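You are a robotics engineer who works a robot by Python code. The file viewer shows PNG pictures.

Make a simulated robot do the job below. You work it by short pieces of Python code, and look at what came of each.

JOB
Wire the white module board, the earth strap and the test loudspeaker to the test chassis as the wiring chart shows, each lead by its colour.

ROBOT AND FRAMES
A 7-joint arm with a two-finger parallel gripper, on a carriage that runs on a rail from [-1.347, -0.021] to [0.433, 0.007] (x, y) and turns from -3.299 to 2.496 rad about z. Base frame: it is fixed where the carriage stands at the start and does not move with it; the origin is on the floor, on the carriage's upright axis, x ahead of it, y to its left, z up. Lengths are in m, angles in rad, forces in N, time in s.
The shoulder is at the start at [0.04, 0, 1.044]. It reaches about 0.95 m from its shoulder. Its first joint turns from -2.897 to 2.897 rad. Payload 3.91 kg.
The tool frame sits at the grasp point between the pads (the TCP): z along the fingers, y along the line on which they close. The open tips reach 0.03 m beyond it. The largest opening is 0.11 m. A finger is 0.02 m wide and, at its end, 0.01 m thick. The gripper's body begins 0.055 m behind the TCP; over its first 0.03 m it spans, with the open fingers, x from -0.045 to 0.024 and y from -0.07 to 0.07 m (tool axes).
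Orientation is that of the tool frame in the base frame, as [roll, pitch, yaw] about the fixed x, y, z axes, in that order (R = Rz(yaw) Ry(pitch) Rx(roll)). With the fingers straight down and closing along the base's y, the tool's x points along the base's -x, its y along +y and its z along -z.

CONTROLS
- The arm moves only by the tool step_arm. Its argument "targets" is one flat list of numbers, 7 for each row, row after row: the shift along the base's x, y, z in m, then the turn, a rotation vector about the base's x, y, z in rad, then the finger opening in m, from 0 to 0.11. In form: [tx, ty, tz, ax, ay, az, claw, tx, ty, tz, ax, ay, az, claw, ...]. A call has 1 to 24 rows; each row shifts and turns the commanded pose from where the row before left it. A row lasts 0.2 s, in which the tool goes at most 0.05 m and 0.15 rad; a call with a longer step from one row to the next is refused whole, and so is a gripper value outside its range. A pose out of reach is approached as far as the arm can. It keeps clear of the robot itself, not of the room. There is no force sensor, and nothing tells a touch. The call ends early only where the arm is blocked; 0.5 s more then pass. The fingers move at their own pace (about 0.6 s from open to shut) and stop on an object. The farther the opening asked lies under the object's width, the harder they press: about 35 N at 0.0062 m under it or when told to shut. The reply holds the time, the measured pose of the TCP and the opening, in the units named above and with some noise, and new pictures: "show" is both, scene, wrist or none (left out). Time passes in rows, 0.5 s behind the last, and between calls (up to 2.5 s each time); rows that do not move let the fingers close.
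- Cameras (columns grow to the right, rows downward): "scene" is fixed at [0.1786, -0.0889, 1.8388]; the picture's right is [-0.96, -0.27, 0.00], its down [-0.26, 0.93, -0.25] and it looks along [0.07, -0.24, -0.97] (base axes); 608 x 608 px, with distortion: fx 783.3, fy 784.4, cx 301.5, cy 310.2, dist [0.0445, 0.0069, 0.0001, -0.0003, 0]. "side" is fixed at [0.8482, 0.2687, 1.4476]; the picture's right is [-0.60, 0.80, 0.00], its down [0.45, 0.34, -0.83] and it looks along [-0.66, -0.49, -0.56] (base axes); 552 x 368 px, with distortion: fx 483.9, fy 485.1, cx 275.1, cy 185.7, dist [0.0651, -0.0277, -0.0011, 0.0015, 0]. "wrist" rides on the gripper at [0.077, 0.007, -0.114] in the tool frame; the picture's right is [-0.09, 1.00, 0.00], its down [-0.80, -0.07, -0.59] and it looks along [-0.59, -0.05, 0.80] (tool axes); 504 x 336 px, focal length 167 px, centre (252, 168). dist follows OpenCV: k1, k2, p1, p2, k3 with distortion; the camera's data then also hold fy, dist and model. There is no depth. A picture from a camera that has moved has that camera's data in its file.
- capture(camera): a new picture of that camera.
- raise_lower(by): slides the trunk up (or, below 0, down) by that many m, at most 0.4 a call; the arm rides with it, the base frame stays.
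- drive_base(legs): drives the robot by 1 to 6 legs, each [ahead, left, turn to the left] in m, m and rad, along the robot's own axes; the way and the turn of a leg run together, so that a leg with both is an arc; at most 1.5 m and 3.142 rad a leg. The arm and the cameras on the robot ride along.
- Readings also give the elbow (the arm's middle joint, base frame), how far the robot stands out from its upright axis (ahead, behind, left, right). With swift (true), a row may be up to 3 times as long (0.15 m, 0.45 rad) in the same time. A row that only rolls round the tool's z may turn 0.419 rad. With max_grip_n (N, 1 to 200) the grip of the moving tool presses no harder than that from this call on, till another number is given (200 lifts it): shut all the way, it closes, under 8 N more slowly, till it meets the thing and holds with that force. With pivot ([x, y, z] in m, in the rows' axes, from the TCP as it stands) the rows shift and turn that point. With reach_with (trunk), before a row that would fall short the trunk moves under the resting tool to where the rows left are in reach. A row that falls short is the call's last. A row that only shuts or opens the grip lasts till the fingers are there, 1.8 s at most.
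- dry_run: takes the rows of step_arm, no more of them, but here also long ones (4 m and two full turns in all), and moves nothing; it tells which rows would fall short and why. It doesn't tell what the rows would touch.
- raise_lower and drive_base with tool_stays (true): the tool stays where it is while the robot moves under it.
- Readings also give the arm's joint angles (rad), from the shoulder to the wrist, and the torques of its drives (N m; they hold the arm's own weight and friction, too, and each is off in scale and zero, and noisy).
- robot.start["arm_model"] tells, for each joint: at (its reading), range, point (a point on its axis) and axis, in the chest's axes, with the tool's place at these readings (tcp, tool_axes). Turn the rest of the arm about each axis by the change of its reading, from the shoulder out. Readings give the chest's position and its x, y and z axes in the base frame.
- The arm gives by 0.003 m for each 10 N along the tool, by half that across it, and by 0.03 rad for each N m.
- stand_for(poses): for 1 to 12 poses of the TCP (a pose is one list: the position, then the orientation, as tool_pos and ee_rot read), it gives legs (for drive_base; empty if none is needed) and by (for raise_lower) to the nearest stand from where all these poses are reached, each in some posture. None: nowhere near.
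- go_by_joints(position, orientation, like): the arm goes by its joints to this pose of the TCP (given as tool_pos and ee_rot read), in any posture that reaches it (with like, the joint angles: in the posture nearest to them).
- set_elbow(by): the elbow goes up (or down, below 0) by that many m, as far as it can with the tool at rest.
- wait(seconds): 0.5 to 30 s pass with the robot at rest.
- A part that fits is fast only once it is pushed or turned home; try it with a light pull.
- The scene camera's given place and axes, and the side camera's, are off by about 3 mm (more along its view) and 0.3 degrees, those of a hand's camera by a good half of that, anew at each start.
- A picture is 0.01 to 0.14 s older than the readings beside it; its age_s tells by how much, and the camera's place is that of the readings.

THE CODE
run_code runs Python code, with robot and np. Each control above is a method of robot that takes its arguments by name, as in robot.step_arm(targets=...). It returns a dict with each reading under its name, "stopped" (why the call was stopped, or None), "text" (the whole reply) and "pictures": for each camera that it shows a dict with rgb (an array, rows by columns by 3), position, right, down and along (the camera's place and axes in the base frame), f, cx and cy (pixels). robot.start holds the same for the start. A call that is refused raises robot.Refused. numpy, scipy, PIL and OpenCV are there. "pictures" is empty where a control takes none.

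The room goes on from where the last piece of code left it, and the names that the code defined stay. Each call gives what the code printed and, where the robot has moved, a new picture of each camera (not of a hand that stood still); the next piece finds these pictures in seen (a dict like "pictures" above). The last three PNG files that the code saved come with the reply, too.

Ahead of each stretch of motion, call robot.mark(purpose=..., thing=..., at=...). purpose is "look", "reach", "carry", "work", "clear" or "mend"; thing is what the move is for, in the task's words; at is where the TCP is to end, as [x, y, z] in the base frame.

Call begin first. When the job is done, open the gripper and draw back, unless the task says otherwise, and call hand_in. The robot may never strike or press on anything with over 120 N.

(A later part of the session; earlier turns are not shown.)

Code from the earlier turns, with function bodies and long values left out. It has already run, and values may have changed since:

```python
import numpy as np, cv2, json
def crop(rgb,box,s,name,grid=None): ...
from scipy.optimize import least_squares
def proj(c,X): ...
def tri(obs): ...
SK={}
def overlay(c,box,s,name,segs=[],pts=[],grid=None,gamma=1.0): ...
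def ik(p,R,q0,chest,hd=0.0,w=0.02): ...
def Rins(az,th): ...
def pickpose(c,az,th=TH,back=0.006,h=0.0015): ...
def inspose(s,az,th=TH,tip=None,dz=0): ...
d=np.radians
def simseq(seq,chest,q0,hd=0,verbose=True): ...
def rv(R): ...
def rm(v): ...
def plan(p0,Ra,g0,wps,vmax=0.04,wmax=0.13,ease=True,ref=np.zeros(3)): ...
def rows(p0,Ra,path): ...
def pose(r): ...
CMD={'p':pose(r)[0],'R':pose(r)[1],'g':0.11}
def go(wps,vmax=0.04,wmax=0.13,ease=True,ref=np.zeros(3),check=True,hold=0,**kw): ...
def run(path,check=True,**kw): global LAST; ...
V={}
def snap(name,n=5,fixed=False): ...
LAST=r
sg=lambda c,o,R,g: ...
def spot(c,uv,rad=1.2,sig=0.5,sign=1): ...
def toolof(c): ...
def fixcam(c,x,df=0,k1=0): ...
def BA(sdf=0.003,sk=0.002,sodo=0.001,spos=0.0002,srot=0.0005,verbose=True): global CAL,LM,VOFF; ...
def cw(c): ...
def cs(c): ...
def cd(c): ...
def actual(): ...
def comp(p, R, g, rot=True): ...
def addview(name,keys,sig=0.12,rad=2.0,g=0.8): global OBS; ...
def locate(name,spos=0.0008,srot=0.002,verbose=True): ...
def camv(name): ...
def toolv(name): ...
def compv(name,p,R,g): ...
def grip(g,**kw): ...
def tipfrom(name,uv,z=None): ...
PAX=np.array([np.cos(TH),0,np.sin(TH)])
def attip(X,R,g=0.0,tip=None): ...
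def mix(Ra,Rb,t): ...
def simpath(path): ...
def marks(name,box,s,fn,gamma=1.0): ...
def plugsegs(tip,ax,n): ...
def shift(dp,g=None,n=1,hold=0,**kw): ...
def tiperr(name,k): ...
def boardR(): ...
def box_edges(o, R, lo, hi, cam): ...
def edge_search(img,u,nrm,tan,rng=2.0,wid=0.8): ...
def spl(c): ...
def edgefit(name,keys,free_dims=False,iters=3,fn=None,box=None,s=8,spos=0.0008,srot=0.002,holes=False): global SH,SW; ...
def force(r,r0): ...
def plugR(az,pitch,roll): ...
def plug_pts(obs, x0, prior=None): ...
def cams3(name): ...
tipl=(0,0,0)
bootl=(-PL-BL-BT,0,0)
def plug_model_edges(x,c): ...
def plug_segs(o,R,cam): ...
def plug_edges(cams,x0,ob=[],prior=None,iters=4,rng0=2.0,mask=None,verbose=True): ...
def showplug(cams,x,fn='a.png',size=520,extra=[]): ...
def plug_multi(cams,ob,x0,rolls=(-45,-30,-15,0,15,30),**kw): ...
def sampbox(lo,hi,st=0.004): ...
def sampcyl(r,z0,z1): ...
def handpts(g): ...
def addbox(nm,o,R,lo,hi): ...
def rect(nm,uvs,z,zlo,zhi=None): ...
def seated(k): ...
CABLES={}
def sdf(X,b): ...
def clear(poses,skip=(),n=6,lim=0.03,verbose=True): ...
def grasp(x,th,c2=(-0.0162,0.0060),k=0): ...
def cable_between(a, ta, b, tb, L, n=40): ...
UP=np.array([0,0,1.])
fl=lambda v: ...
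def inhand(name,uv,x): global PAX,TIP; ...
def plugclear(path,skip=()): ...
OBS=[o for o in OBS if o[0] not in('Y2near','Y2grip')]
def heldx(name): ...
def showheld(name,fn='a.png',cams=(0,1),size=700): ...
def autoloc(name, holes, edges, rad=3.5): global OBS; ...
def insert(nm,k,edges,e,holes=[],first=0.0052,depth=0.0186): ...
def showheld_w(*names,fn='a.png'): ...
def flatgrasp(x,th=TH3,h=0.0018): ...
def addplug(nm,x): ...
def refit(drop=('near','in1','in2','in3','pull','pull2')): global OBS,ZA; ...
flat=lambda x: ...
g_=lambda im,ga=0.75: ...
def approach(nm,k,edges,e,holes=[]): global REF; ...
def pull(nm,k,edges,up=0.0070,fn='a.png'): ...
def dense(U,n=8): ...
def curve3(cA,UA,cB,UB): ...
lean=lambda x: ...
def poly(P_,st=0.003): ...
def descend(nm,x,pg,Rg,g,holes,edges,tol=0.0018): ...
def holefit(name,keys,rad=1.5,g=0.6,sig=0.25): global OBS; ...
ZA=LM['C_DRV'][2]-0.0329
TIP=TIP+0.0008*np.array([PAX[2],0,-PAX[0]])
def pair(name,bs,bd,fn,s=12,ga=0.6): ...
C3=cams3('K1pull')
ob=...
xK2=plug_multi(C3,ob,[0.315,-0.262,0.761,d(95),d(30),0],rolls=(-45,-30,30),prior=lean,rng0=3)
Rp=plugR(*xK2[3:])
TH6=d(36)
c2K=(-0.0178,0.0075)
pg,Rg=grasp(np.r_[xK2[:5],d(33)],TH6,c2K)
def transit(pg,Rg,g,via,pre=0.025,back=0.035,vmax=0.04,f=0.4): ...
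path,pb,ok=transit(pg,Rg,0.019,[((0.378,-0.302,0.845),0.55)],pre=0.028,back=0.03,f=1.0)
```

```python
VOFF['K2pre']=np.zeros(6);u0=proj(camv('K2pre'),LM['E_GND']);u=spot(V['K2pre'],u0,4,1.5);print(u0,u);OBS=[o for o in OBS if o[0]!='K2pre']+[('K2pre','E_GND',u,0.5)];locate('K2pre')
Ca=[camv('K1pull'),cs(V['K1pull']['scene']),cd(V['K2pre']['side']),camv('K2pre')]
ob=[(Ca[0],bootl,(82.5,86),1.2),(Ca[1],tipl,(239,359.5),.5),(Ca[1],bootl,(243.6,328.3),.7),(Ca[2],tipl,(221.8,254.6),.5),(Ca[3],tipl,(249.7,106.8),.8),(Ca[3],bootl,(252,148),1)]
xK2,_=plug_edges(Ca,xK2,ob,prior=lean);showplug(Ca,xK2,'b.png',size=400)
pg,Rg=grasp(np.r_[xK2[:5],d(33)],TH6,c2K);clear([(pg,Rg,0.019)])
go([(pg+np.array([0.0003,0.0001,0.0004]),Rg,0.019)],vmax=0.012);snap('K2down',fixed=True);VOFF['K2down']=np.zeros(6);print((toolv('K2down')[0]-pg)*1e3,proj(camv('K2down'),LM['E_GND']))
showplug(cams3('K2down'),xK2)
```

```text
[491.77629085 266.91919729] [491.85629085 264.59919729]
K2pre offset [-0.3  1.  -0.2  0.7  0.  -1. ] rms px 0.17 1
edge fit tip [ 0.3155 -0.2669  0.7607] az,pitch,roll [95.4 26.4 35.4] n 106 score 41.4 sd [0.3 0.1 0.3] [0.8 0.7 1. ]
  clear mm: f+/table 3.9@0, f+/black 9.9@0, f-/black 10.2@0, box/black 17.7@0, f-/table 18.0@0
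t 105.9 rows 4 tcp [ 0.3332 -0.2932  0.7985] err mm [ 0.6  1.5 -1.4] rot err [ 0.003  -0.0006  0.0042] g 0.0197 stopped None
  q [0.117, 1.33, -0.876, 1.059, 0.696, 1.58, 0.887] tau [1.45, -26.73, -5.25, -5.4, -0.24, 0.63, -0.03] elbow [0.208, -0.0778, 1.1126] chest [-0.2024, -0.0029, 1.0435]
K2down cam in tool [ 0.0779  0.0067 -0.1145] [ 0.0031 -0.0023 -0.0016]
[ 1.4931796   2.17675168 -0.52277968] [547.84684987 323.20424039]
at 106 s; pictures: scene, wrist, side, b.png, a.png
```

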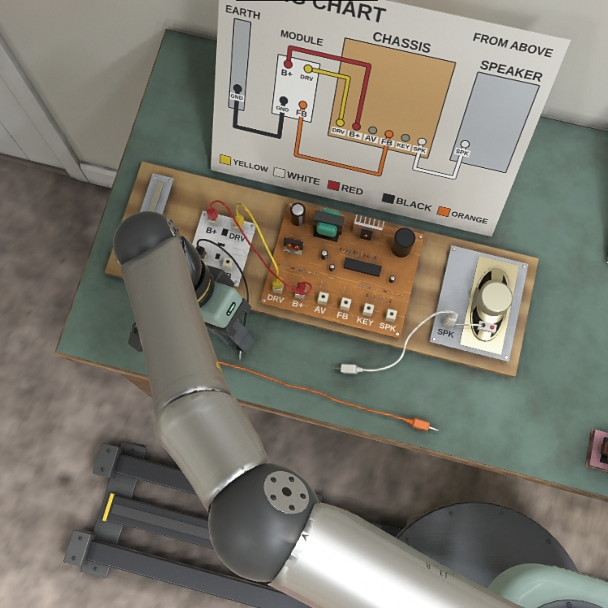

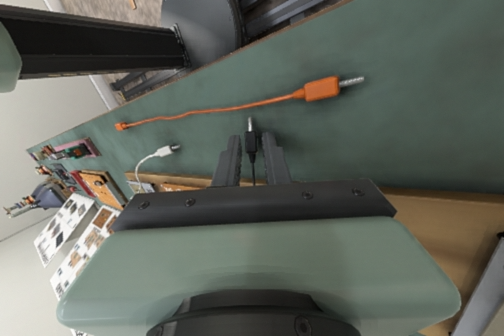

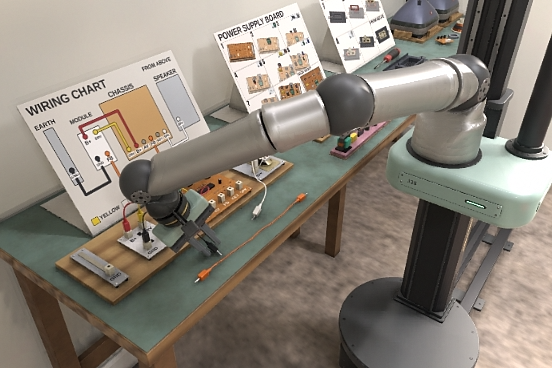

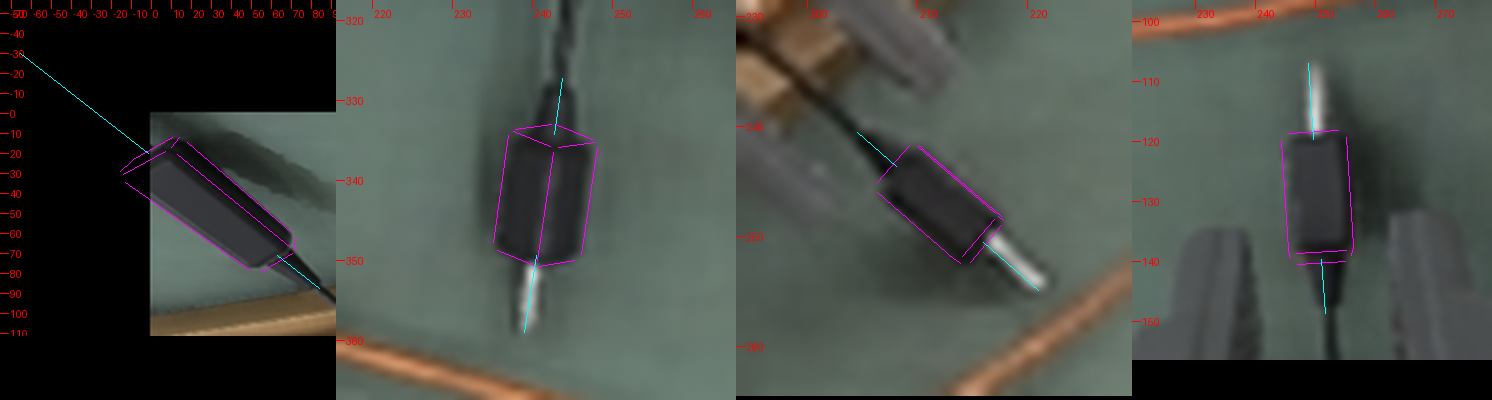

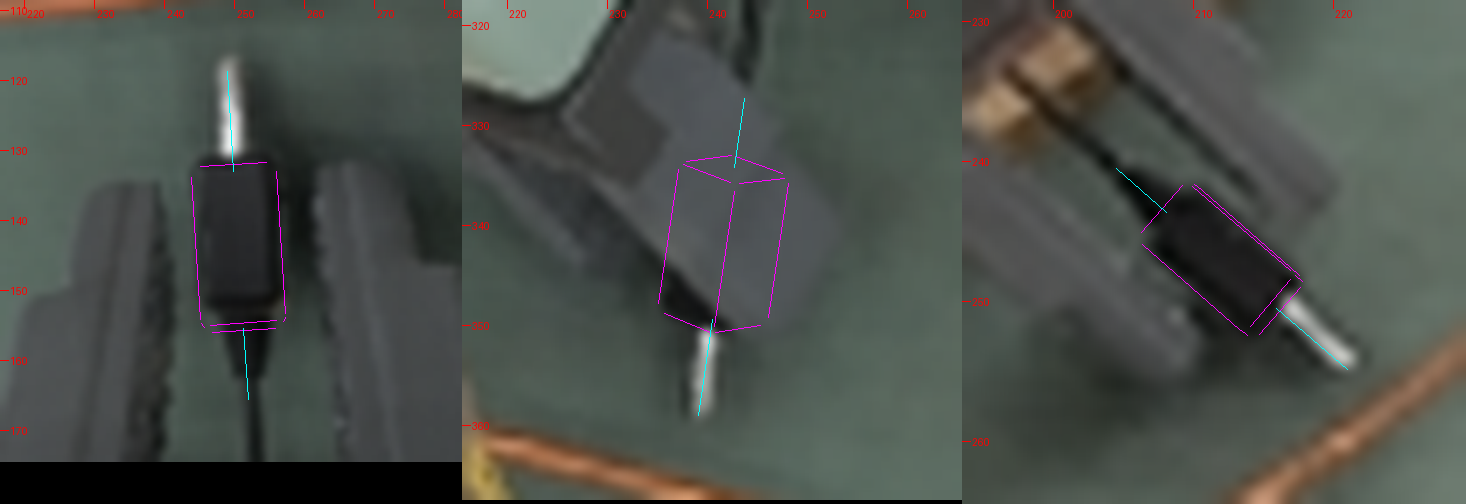

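```python
grip(0.0);c=snap('K2grip',fixed=True);VOFF['K2grip']=np.zeros(6)
cS=cs(V['K1pull']['scene']);cD=cd(V['K2pre']['side'])
pair('K2pre',(165,340,215,370),(185,260,225,290),'c.png',s=14,ga=0.9)
ob=[(cS,tipl,(172.5,351),.5),(cS,bootl,(203.5,357.7),.8)]
x=plug_pts(ob,[0.408,-0.253,ZA,0,0,0],flat);xO1,_=plug_edges([cS,cD],x,ob,prior=flat);showplug([cS,cD,camv('K2grip')],xO1,'b.png')
crop(g_(c['rgb'],0.7),(225,60,375,175),9,'a.png',5)
```

```text
t 106.4 rows 1 tcp [ 0.3332 -0.2932  0.7985] err mm [ 0.6  1.5 -1.4] rot err [ 0.003  -0.0006  0.0042] g 0.0111 stopped None
  q [0.117, 1.33, -0.876, 1.059, 0.696, 1.58, 0.887] tau [1.06, -27.03, -5.42, -5.37, -0.25, 0.72, -0.02] elbow [0.208, -0.0778, 1.1126] chest [-0.2024, -0.0029, 1.0435]
K2grip cam in tool [ 0.0779  0.0067 -0.1145] [ 0.003  -0.0023 -0.0015]
pts fit [ 0.4076 -0.2525  0.7658] [3. 0. 0.] res [-0.7 -0.2  1.1  0.3  0.1  0.   0.  -0.   0.   0. ]
edge fit tip [ 0.4074 -0.2526  0.7657] az,pitch,roll [ 3.8 -0.  -6.2] n 48 score 21.4 sd [0.3 0.4 0.2] [0.9 0.3 2.1]
at 106 s; pictures: scene, wrist, side, c.png, b.png, a.png
```

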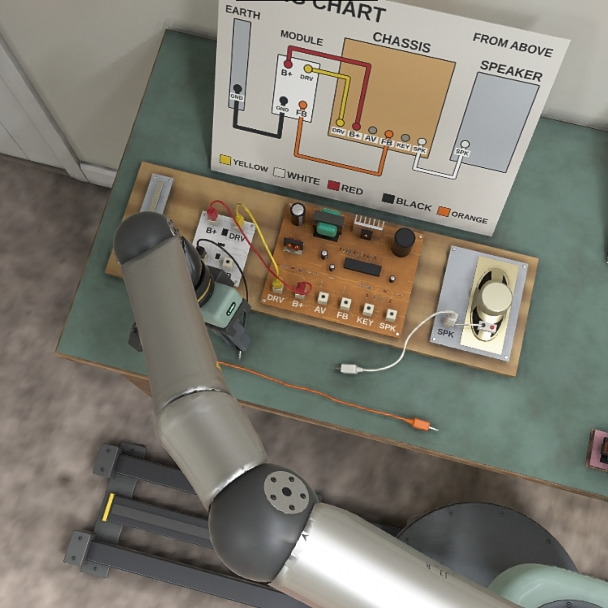

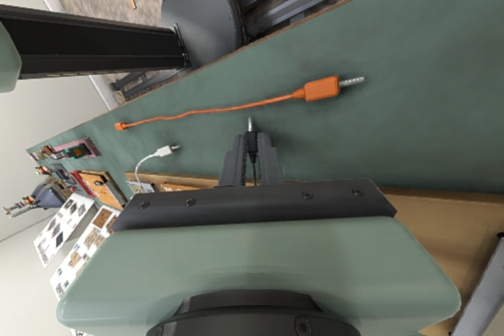

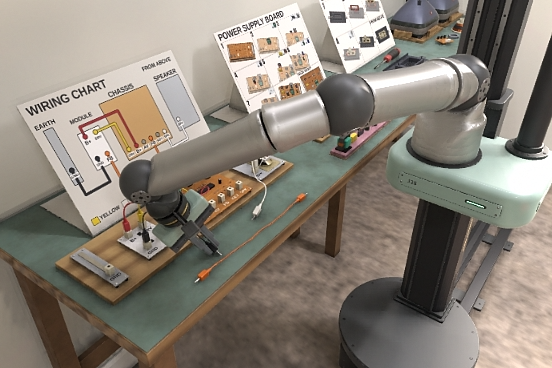

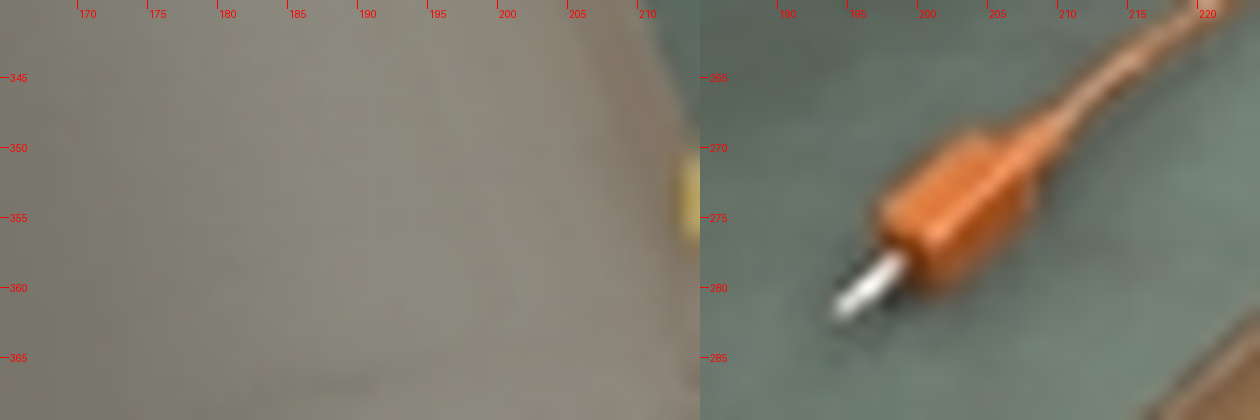

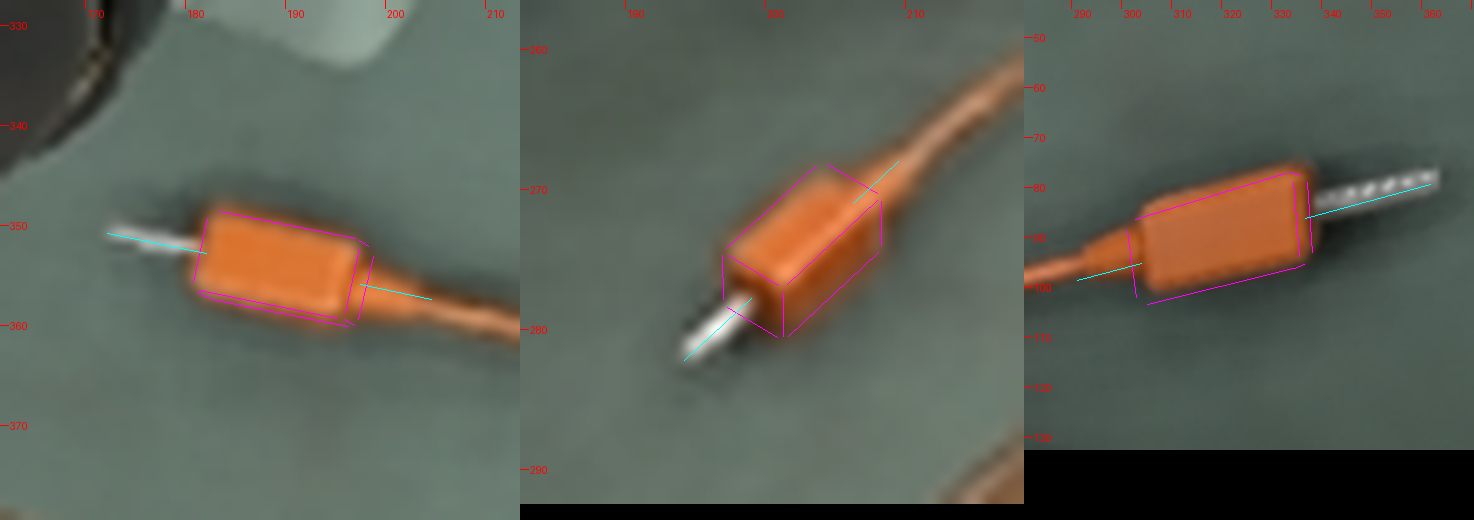

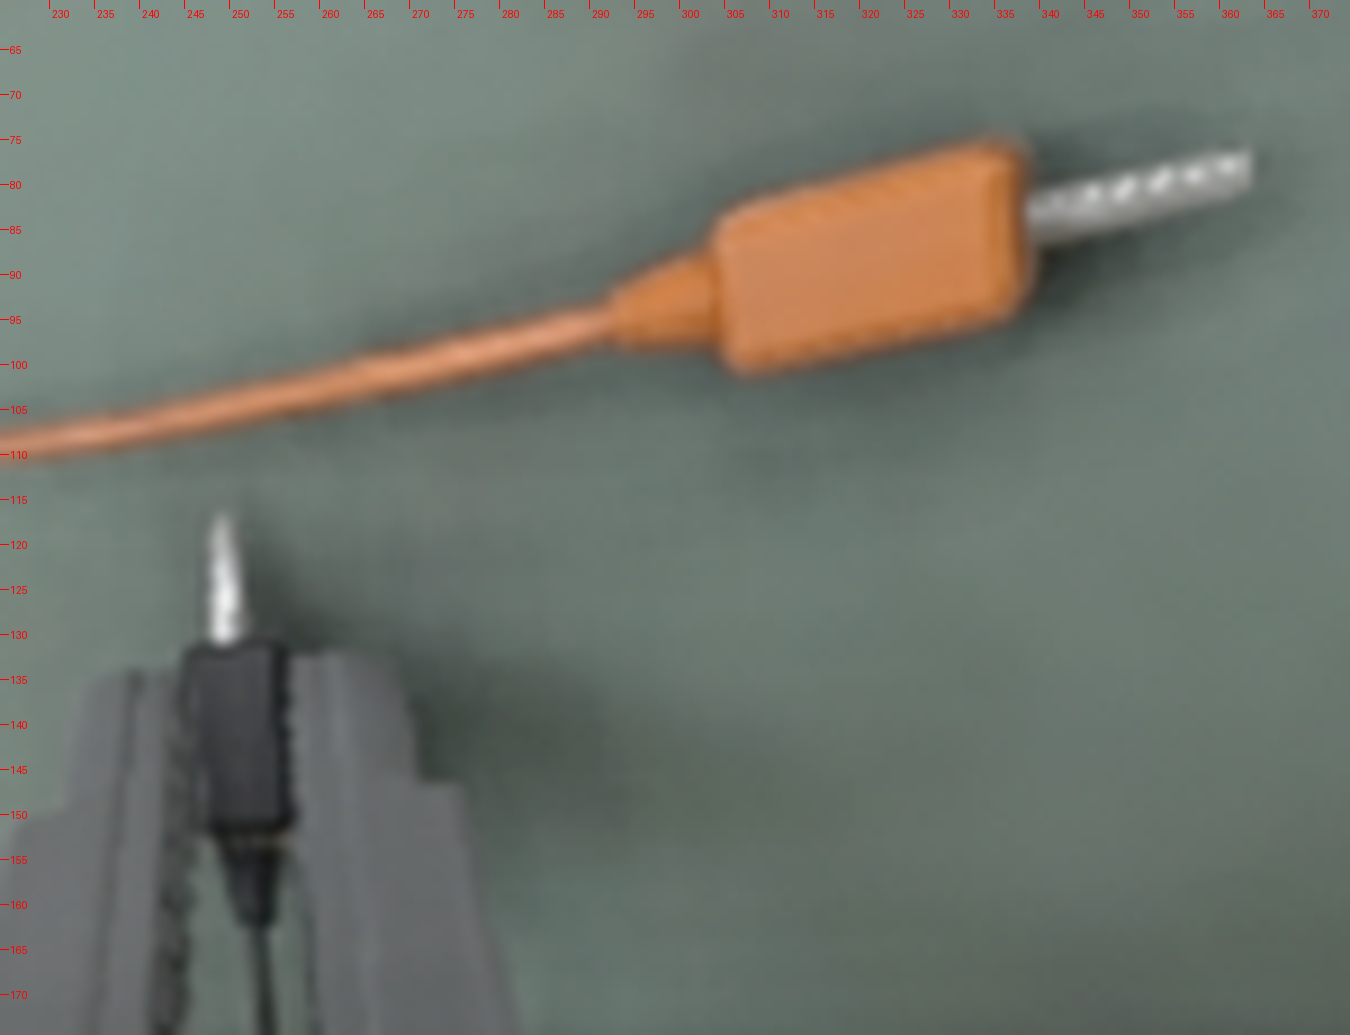

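```python
def locate_pts(name,X,U,sg_):
    f=lambda x:np.r_[((proj(fixcam(V[name],CAL[12:18]+x,CAL[18],CAL[19]),np.array(X)).reshape(-1,2)-np.array(U))/np.array(sg_)[:,None]).ravel(),x[:3]/0.0008,x[3:]/0.002]
    s=least_squares(f,np.zeros(6),x_scale=0.001);VOFF[name]=s.x;print(name,(s.x*1e3).round(1),s.fun.round(1))
RO=plugR(*xO1[3:]);locate_pts('K2grip',[xO1[:3],xO1[:3]-0.046*RO[:,0],xK2[:3]],[(363.5,78.3),(292.3,95.3),(249.2,116.3)],[0.8,0.8,0.6]);print((toolv('K2grip')[0]-CMD['p'])*1e3)
th=inhand('K2grip',(249.4,116.4),xK2)
Ri=Rins(d(92),th);Ra=CMD['R'];t0=CMD['p']+Ra@TIP;s=LM['E_GND'];CABLES.pop('black');clear([attip(s-0.014*UP,Ri,0.021)],skip=('E_GND',))
wps=[attip(t0+[0.012,-0.003,0.025],mix(Ra,Ri,0.12)),attip((0.405,-0.278,0.82),mix(Ra,Ri,0.55)),attip((0.475,-0.325,0.824),mix(Ra,Ri,0.88)),attip(s+[0.0005,0.0,0.014],Ri)]
path=plan(CMD['p'],CMD['R'],0,wps,ref=TIP,vmax=0.03);print(len(path));simpath(path);clear(path[1:]);plugclear(path[1:])
print([float(round(np.linalg.norm(p+R@(TIP-0.046*PAX)-LM['M_GND']-0.032*UP),3)) for p,R,g in path])
robot.mark(purpose='carry',thing='black plug to earth GND',at=fl(attip(s-0.014*UP,Ri)[0]))
r=run(path);c=snap('K2hov',fixed=True)
overlay(cw(c),(30,20,370,190),4,'b.png',pts=[LM[k] for k in SK],grid=10)
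ED=['E_GND','M_GND','M_FB','M_B+','C_DRV'];autoloc('K2hov',[],ED);e=tiperr('K2hov','E_GND');showheld('K2hov')
```

```text
K2grip [-0.5  1.1  0.4  1.7 -0.   0.8] [-0.3 -1.7 -0.5  1.7  0.4  1.4 -0.6  1.4  0.5  0.9 -0.   0.4]
[ 0.60758419  0.84399514 -0.35802571]
TIP [ 0.0196 -0.0003  0.047 ] theta 35.9 c2 along -0.0178 up 0.0081
  clear mm: f+/earth 21.3@0, f-/earth 21.3@0
12
sim end q [-0.19  1.54 -1.3   1.02  0.51  0.77  1.2 ] max step 0.09 min|q6| 0.77 err 0.0
  clear mm: 
  plug clear [(np.float64(12.6), 'E_GND', 10), (np.float64(17.0), 'E_GND', 9), (np.float64(28.0), 'table', 0), (np.float64(30.0), 'earth', 10)]
[0.118, 0.106, 0.097, 0.091, 0.091, 0.094, 0.096, 0.099, 0.101, 0.098, 0.096, 0.096]
t 109.3 rows 12 tcp [ 0.4943 -0.3616  0.8571] err mm [-0.6  0.3  1. ] rot err [-0.0025  0.0055  0.0055] g 0.0111 stopped None
  q [-0.199, 1.538, -1.302, 1.033, 0.52, 0.77, 1.187] tau [0.75, -27.39, -7.96, -2.21, -0.58, -0.28, -0.07] elbow [0.2182, 0.0361, 1.0439] chest [-0.2025, -0.0028, 1.0434]
K2hov cam in tool [ 0.0779  0.0064 -0.1134] [ 0.0041 -0.0003 -0.0003]
K2hov edges 118 med|r| 0.25 offset [-0.   0.4  0.8 -0.4 -0.2 -1.3] dims [12.15 17.54]
K2hov tip-socket mm [-0.56 -0.54 14.24] axis [-0.0064 -0.0015 -1.    ]
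at 109 s; pictures: scene, wrist, side, b.png, a.png
```

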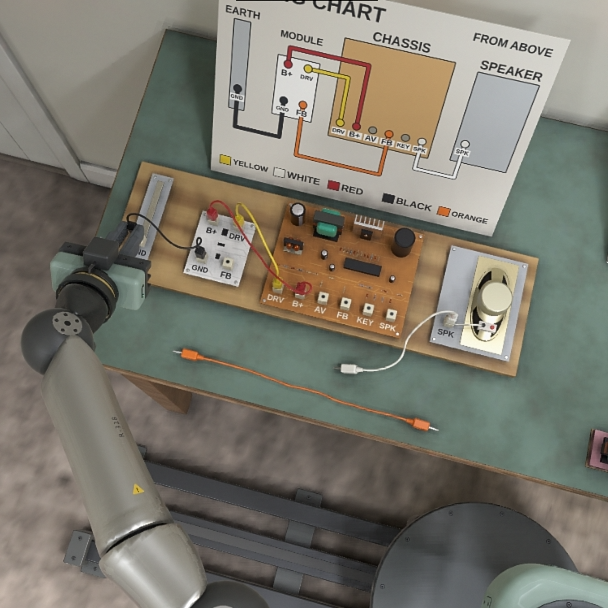

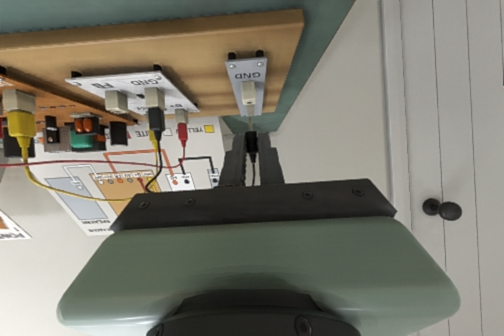

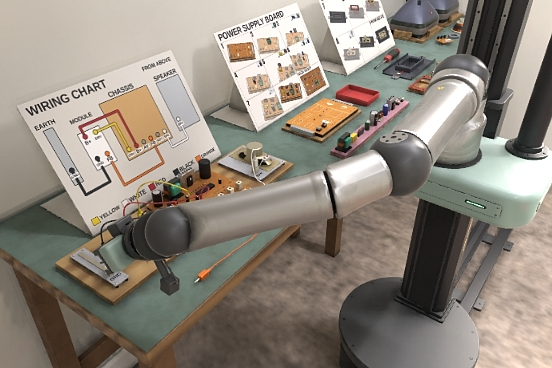

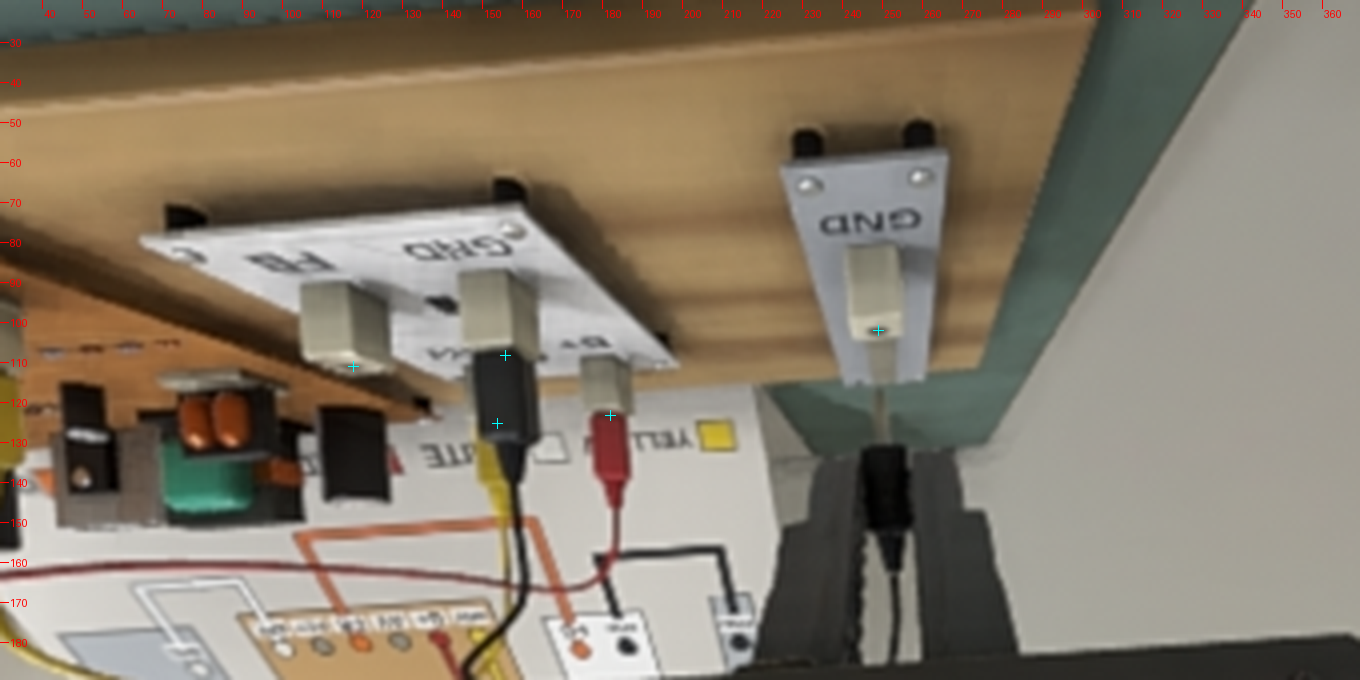

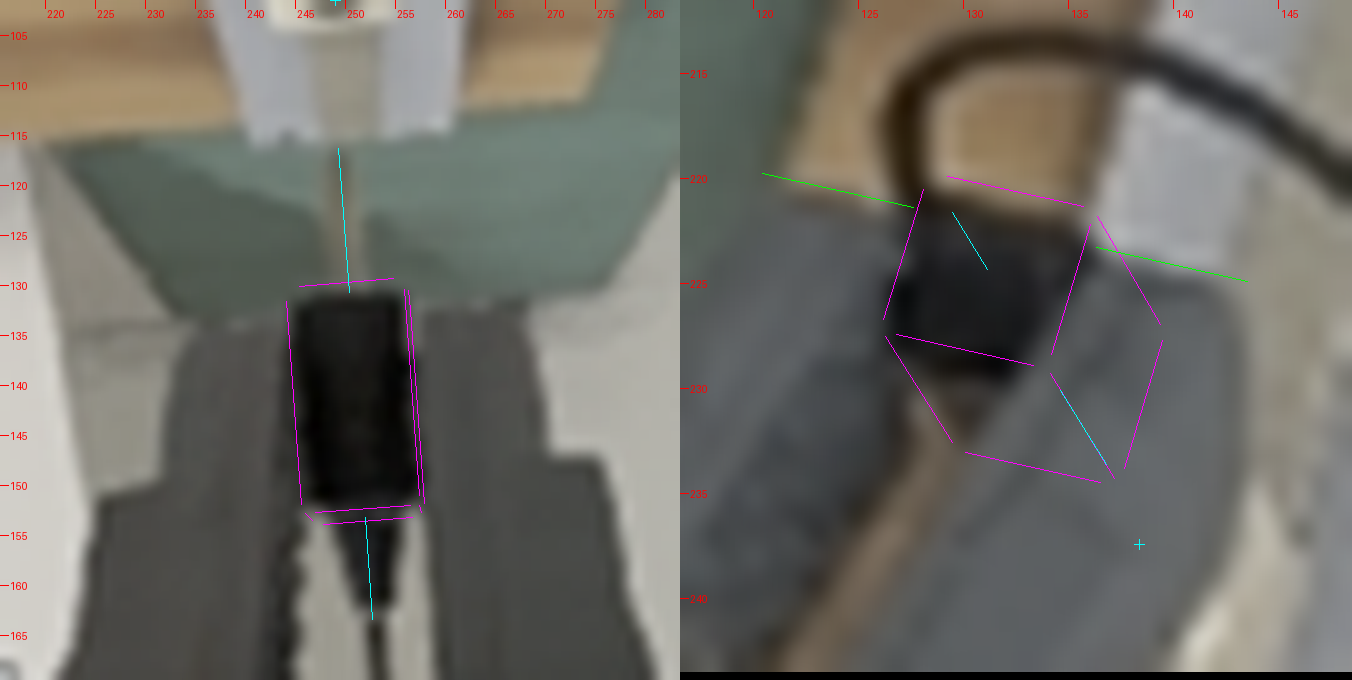

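```python
TIP=TIP+0.0003*np.array([PAX[2],0,-PAX[0]]);e=tiperr('K2hov','E_GND')
THING='black plug into earth GND'
e=approach('K2','E_GND',ED,e);showheld('K2near','b.png')
if np.linalg.norm(e[:2])<0.0012: insert('K2','E_GND',ED[1:],e,depth=0.0194)
```

```text
K2hov tip-socket mm [-0.58 -0.24 14.24] axis [-0.0064 -0.0015 -1.    ]
t 110.0 rows 2 tcp [ 0.494  -0.3619  0.8445] err mm [-1.5 -0.2  0.2] rot err [-0.0005  0.0056  0.0035] g 0.0111 stopped None
  q [-0.192, 1.559, -1.299, 1.018, 0.52, 0.77, 1.204] tau [1.37, -27.21, -8.42, -2.61, -0.65, -0.11, 0.03] elbow [0.2175, 0.0348, 1.0379] chest [-0.2023, -0.0029, 1.0434]
K2near cam in tool [ 0.0781  0.0081 -0.1148] [ 0.002  -0.0011 -0.0012]
K2near edges 126 med|r| 0.29 offset [-1.2  0.5  1.9  0.5  0.1 -0.5] dims [12.33 17.21]
K2near tip-socket mm [-0.23 -0.27  2.55] axis [-0.0067 -0.0011 -1.    ]
t 110.8 rows 3 tcp [ 0.4934 -0.3616  0.837 ] err mm [-2.3 -0.2  0.4] rot err [-0.0034  0.0043  0.0011] g 0.0111 stopped None
  q [-0.19, 1.571, -1.299, 1.009, 0.52, 0.77, 1.218] tau [-0.09, -27.03, -6.91, -3.23, -0.05, -0.66, 0.04] elbow [0.2199, 0.0302, 1.0308] chest [-0.2026, -0.0028, 1.0434]
force on the thing N [ 2.8  0.3 -2.7]
K2in1 cam in tool [ 0.0767  0.0092 -0.1143] [ 0.0015 -0.0015 -0.0004]
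K2in1 edges 105 med|r| 0.21 offset [-1.5  0.5  0.5  0.2 -1.1  5.4] dims [12.41 17.19]
K2in1 tip-socket mm [ 0.03  0.13 -4.05] axis [-0.0104 -0.0041 -0.9999]
t 112.2 rows 5 tcp [ 0.4931 -0.3612  0.8269] err mm [-2.6  0.2  4.5] rot err [-0.0122 -0.0008  0.0018] g 0.0111 stopped None
  q [-0.188, 1.59, -1.299, 1.002, 0.518, 0.761, 1.243] tau [-0.02, -19.84, -3.0, -3.6, 0.92, -0.16, -0.02] elbow [0.2159, 0.0315, 1.0277] chest [-0.203, -0.003, 1.0435]
force on the thing N [  3.1  -0.3 -11.9]
K2in2 cam in tool [ 0.0761  0.0071 -0.1155] [0.0051 0.0015 0.    ]
K2in2 edges 105 med|r| 0.19 offset [ 0.9  0.   1.3 -0.2 -1.4  2. ] dims [12.4  16.76]
K2in2 tip-socket mm [ -0.19  -0.03 -13.57] axis [-0.0037 -0.0096 -0.9999]
at 112 s; pictures: scene, wrist, side, b.png, a.png
```

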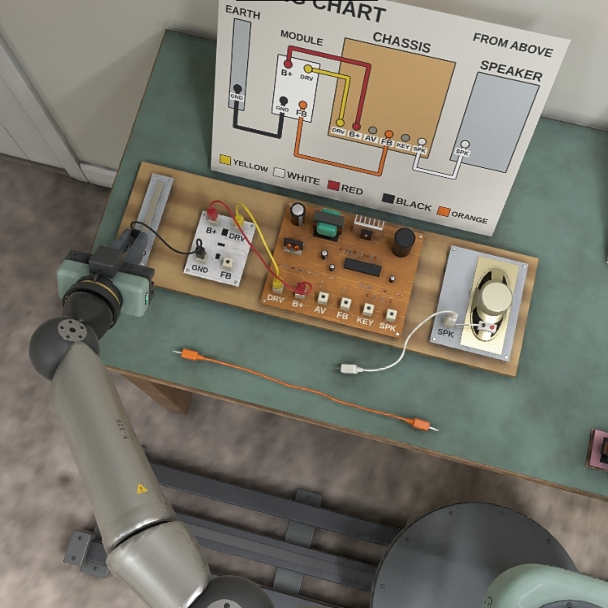

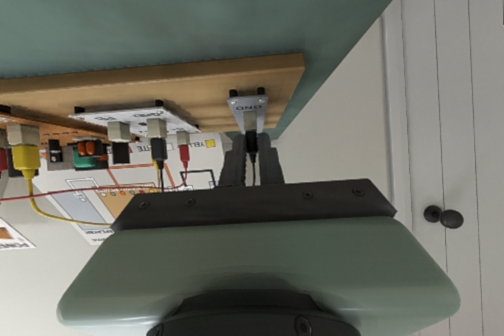

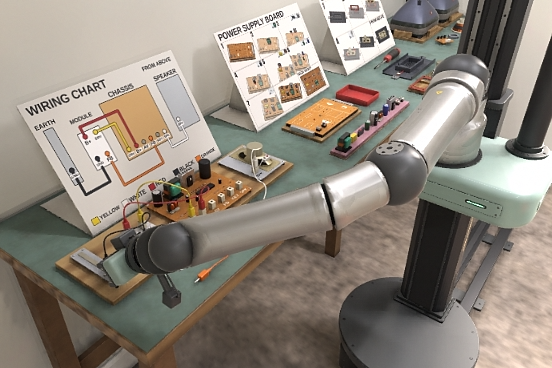

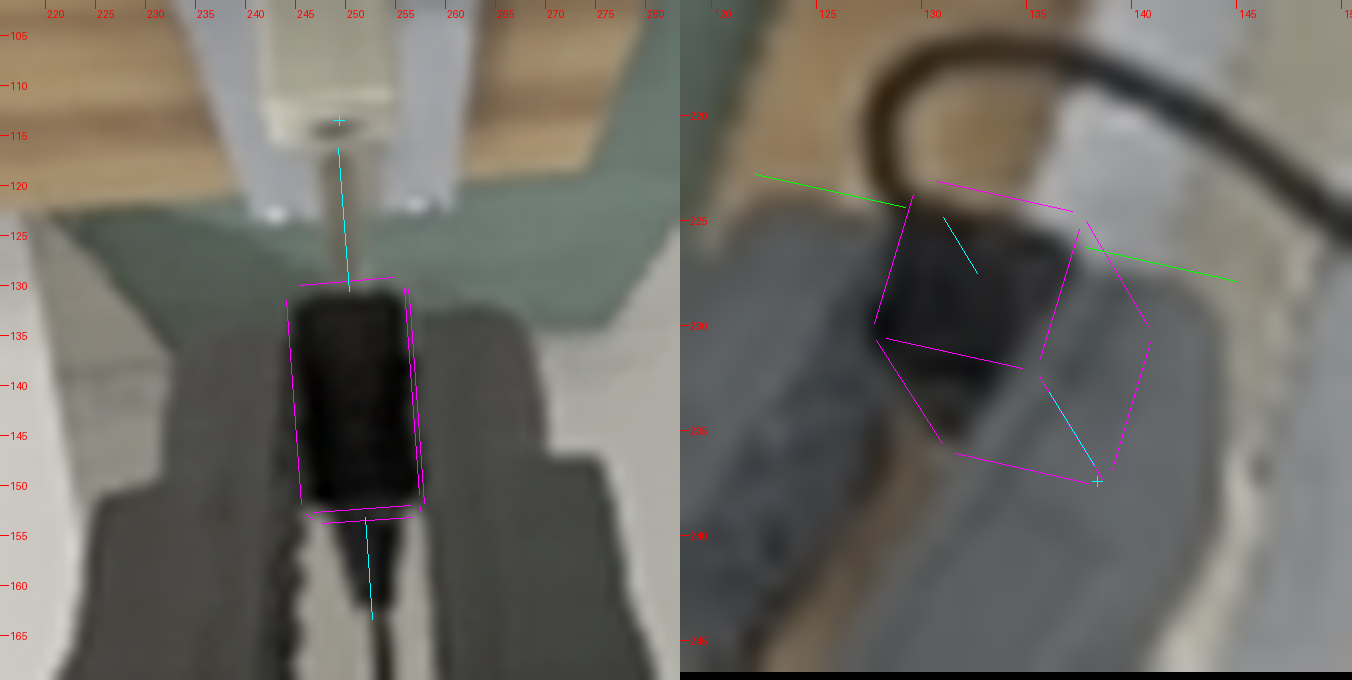

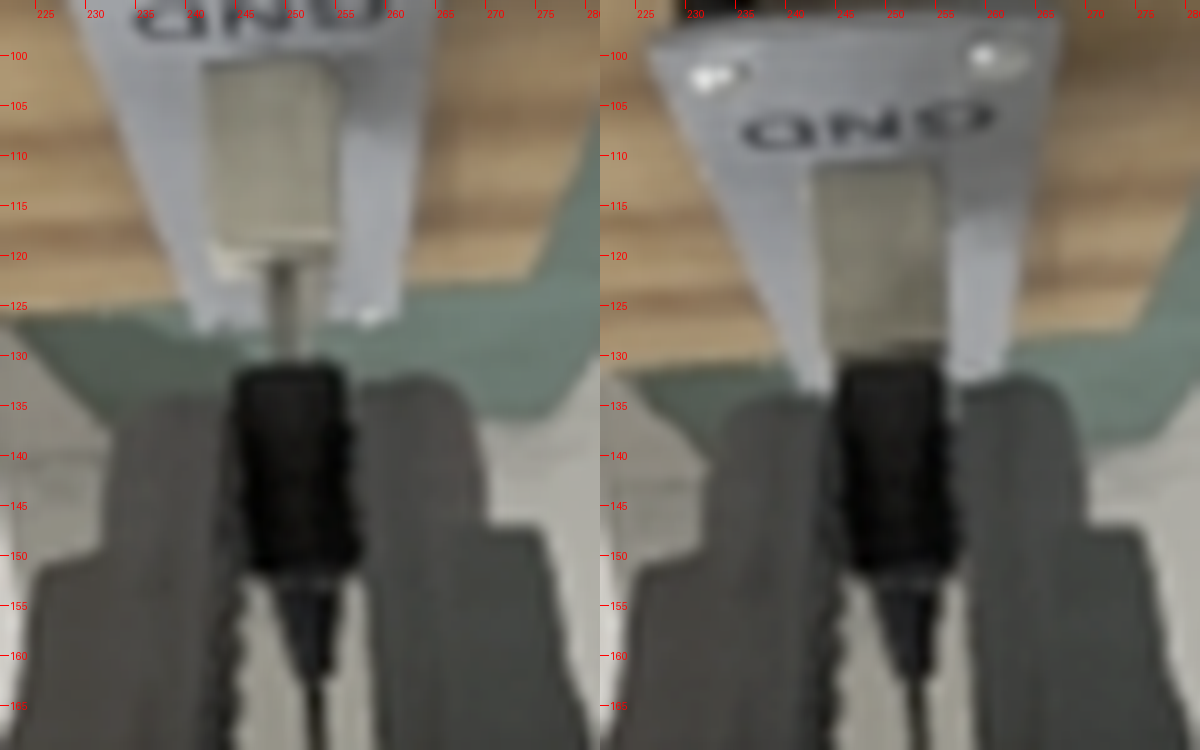

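```python
import inspect
print(THING, ED)
pull('K2','E_GND',ED[1:],up=0.0076)
print(CMD)
```

```text
black plug into earth GND ['E_GND', 'M_GND', 'M_FB', 'M_B+', 'C_DRV']
t 112.8 rows 2 tcp [ 0.4933 -0.3616  0.8272] err mm [-2.4 -0.2 -2.8] rot err [ 0.0006  0.0045 -0.0049] g 0.0111 stopped None
  q [-0.185, 1.583, -1.292, 1.0, 0.518, 0.768, 1.232] tau [-1.04, -29.7, -8.41, -3.93, -0.59, -1.04, -0.05] elbow [0.2204, 0.0302, 1.0305] chest [-0.2016, -0.0044, 1.0433]
force on the thing N [3.2 1.3 1.6]
K2pull cam in tool [ 0.0771  0.0073 -0.1133] [ 0.     -0.0018 -0.0015]
K2pull edges 106 med|r| 0.2 offset [-0.2  0.9  0.4  0.5 -1.5  0.2] dims [12.39 17.38]
K2pull tip-socket mm [ -0.23  -0.31 -14.26] axis [-0.0054 -0.0008 -1.    ]
{'p': array([ 0.49569187, -0.36140428,  0.8299881 ]), 'R': array([[-0.020449  ,  0.99939083,  0.02828097],
       [ 0.58558286,  0.0348995 , -0.80986094],
       [-0.81035458,  0.        , -0.5859398 ]]), 'g': 0.0}
at 113 s; pictures: scene, wrist, side, a.png
```

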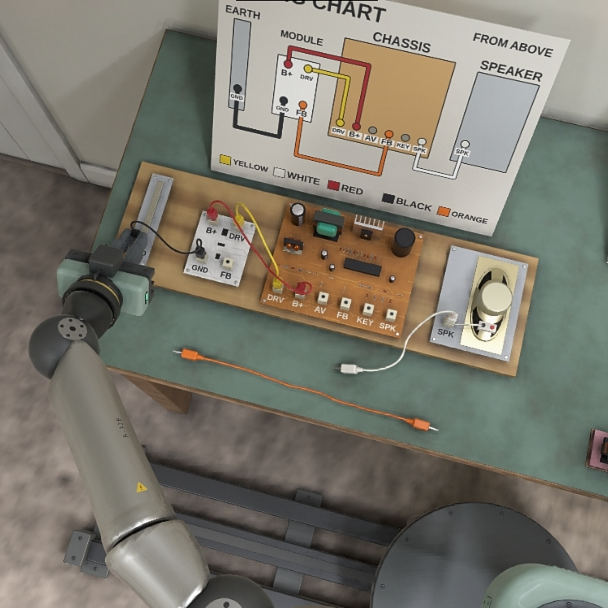

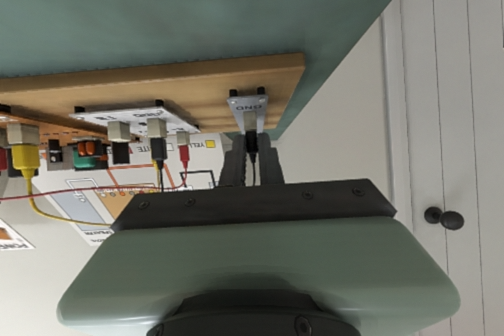

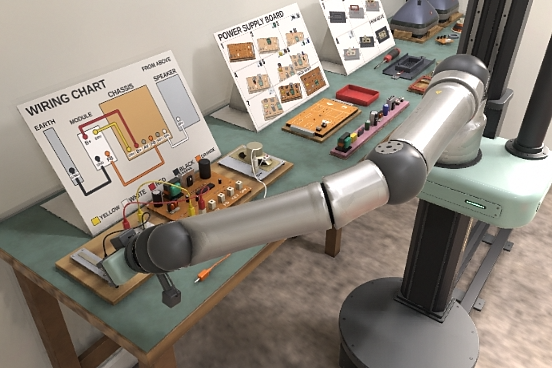

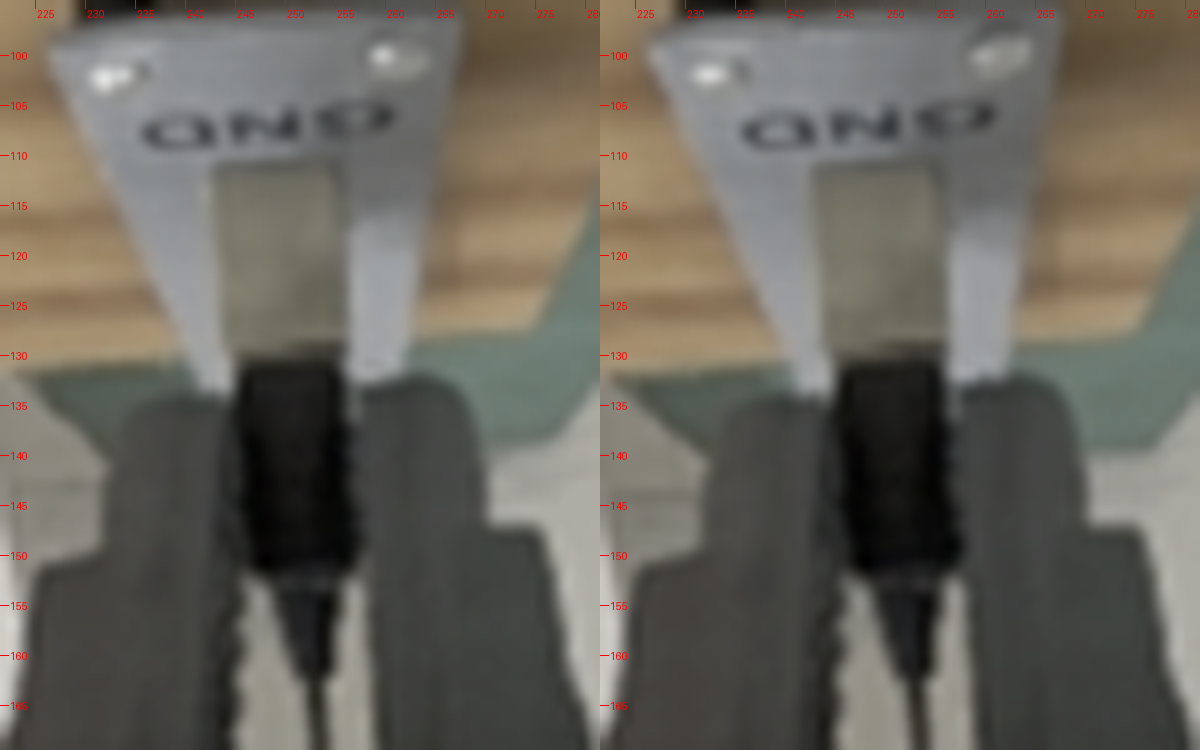

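```python
snap('K2end',fixed=True)
crop(g_(V['K2end']['scene']['rgb'],0.8),(160,290,470,450),5,'a.png',grid=10)
crop(g_(V['K2end']['scene']['rgb'],0.8),(325,350,385,390),18,'b.png',grid=5)
crop(g_(V['K2end']['scene']['rgb'],0.8),(165,335,225,375),18,'c.png',grid=5)
```

```text
K2end cam in tool [ 0.0771  0.0073 -0.1133] [ 0.     -0.0018 -0.0015]
at 113 s; pictures: a.png, b.png, c.png
```

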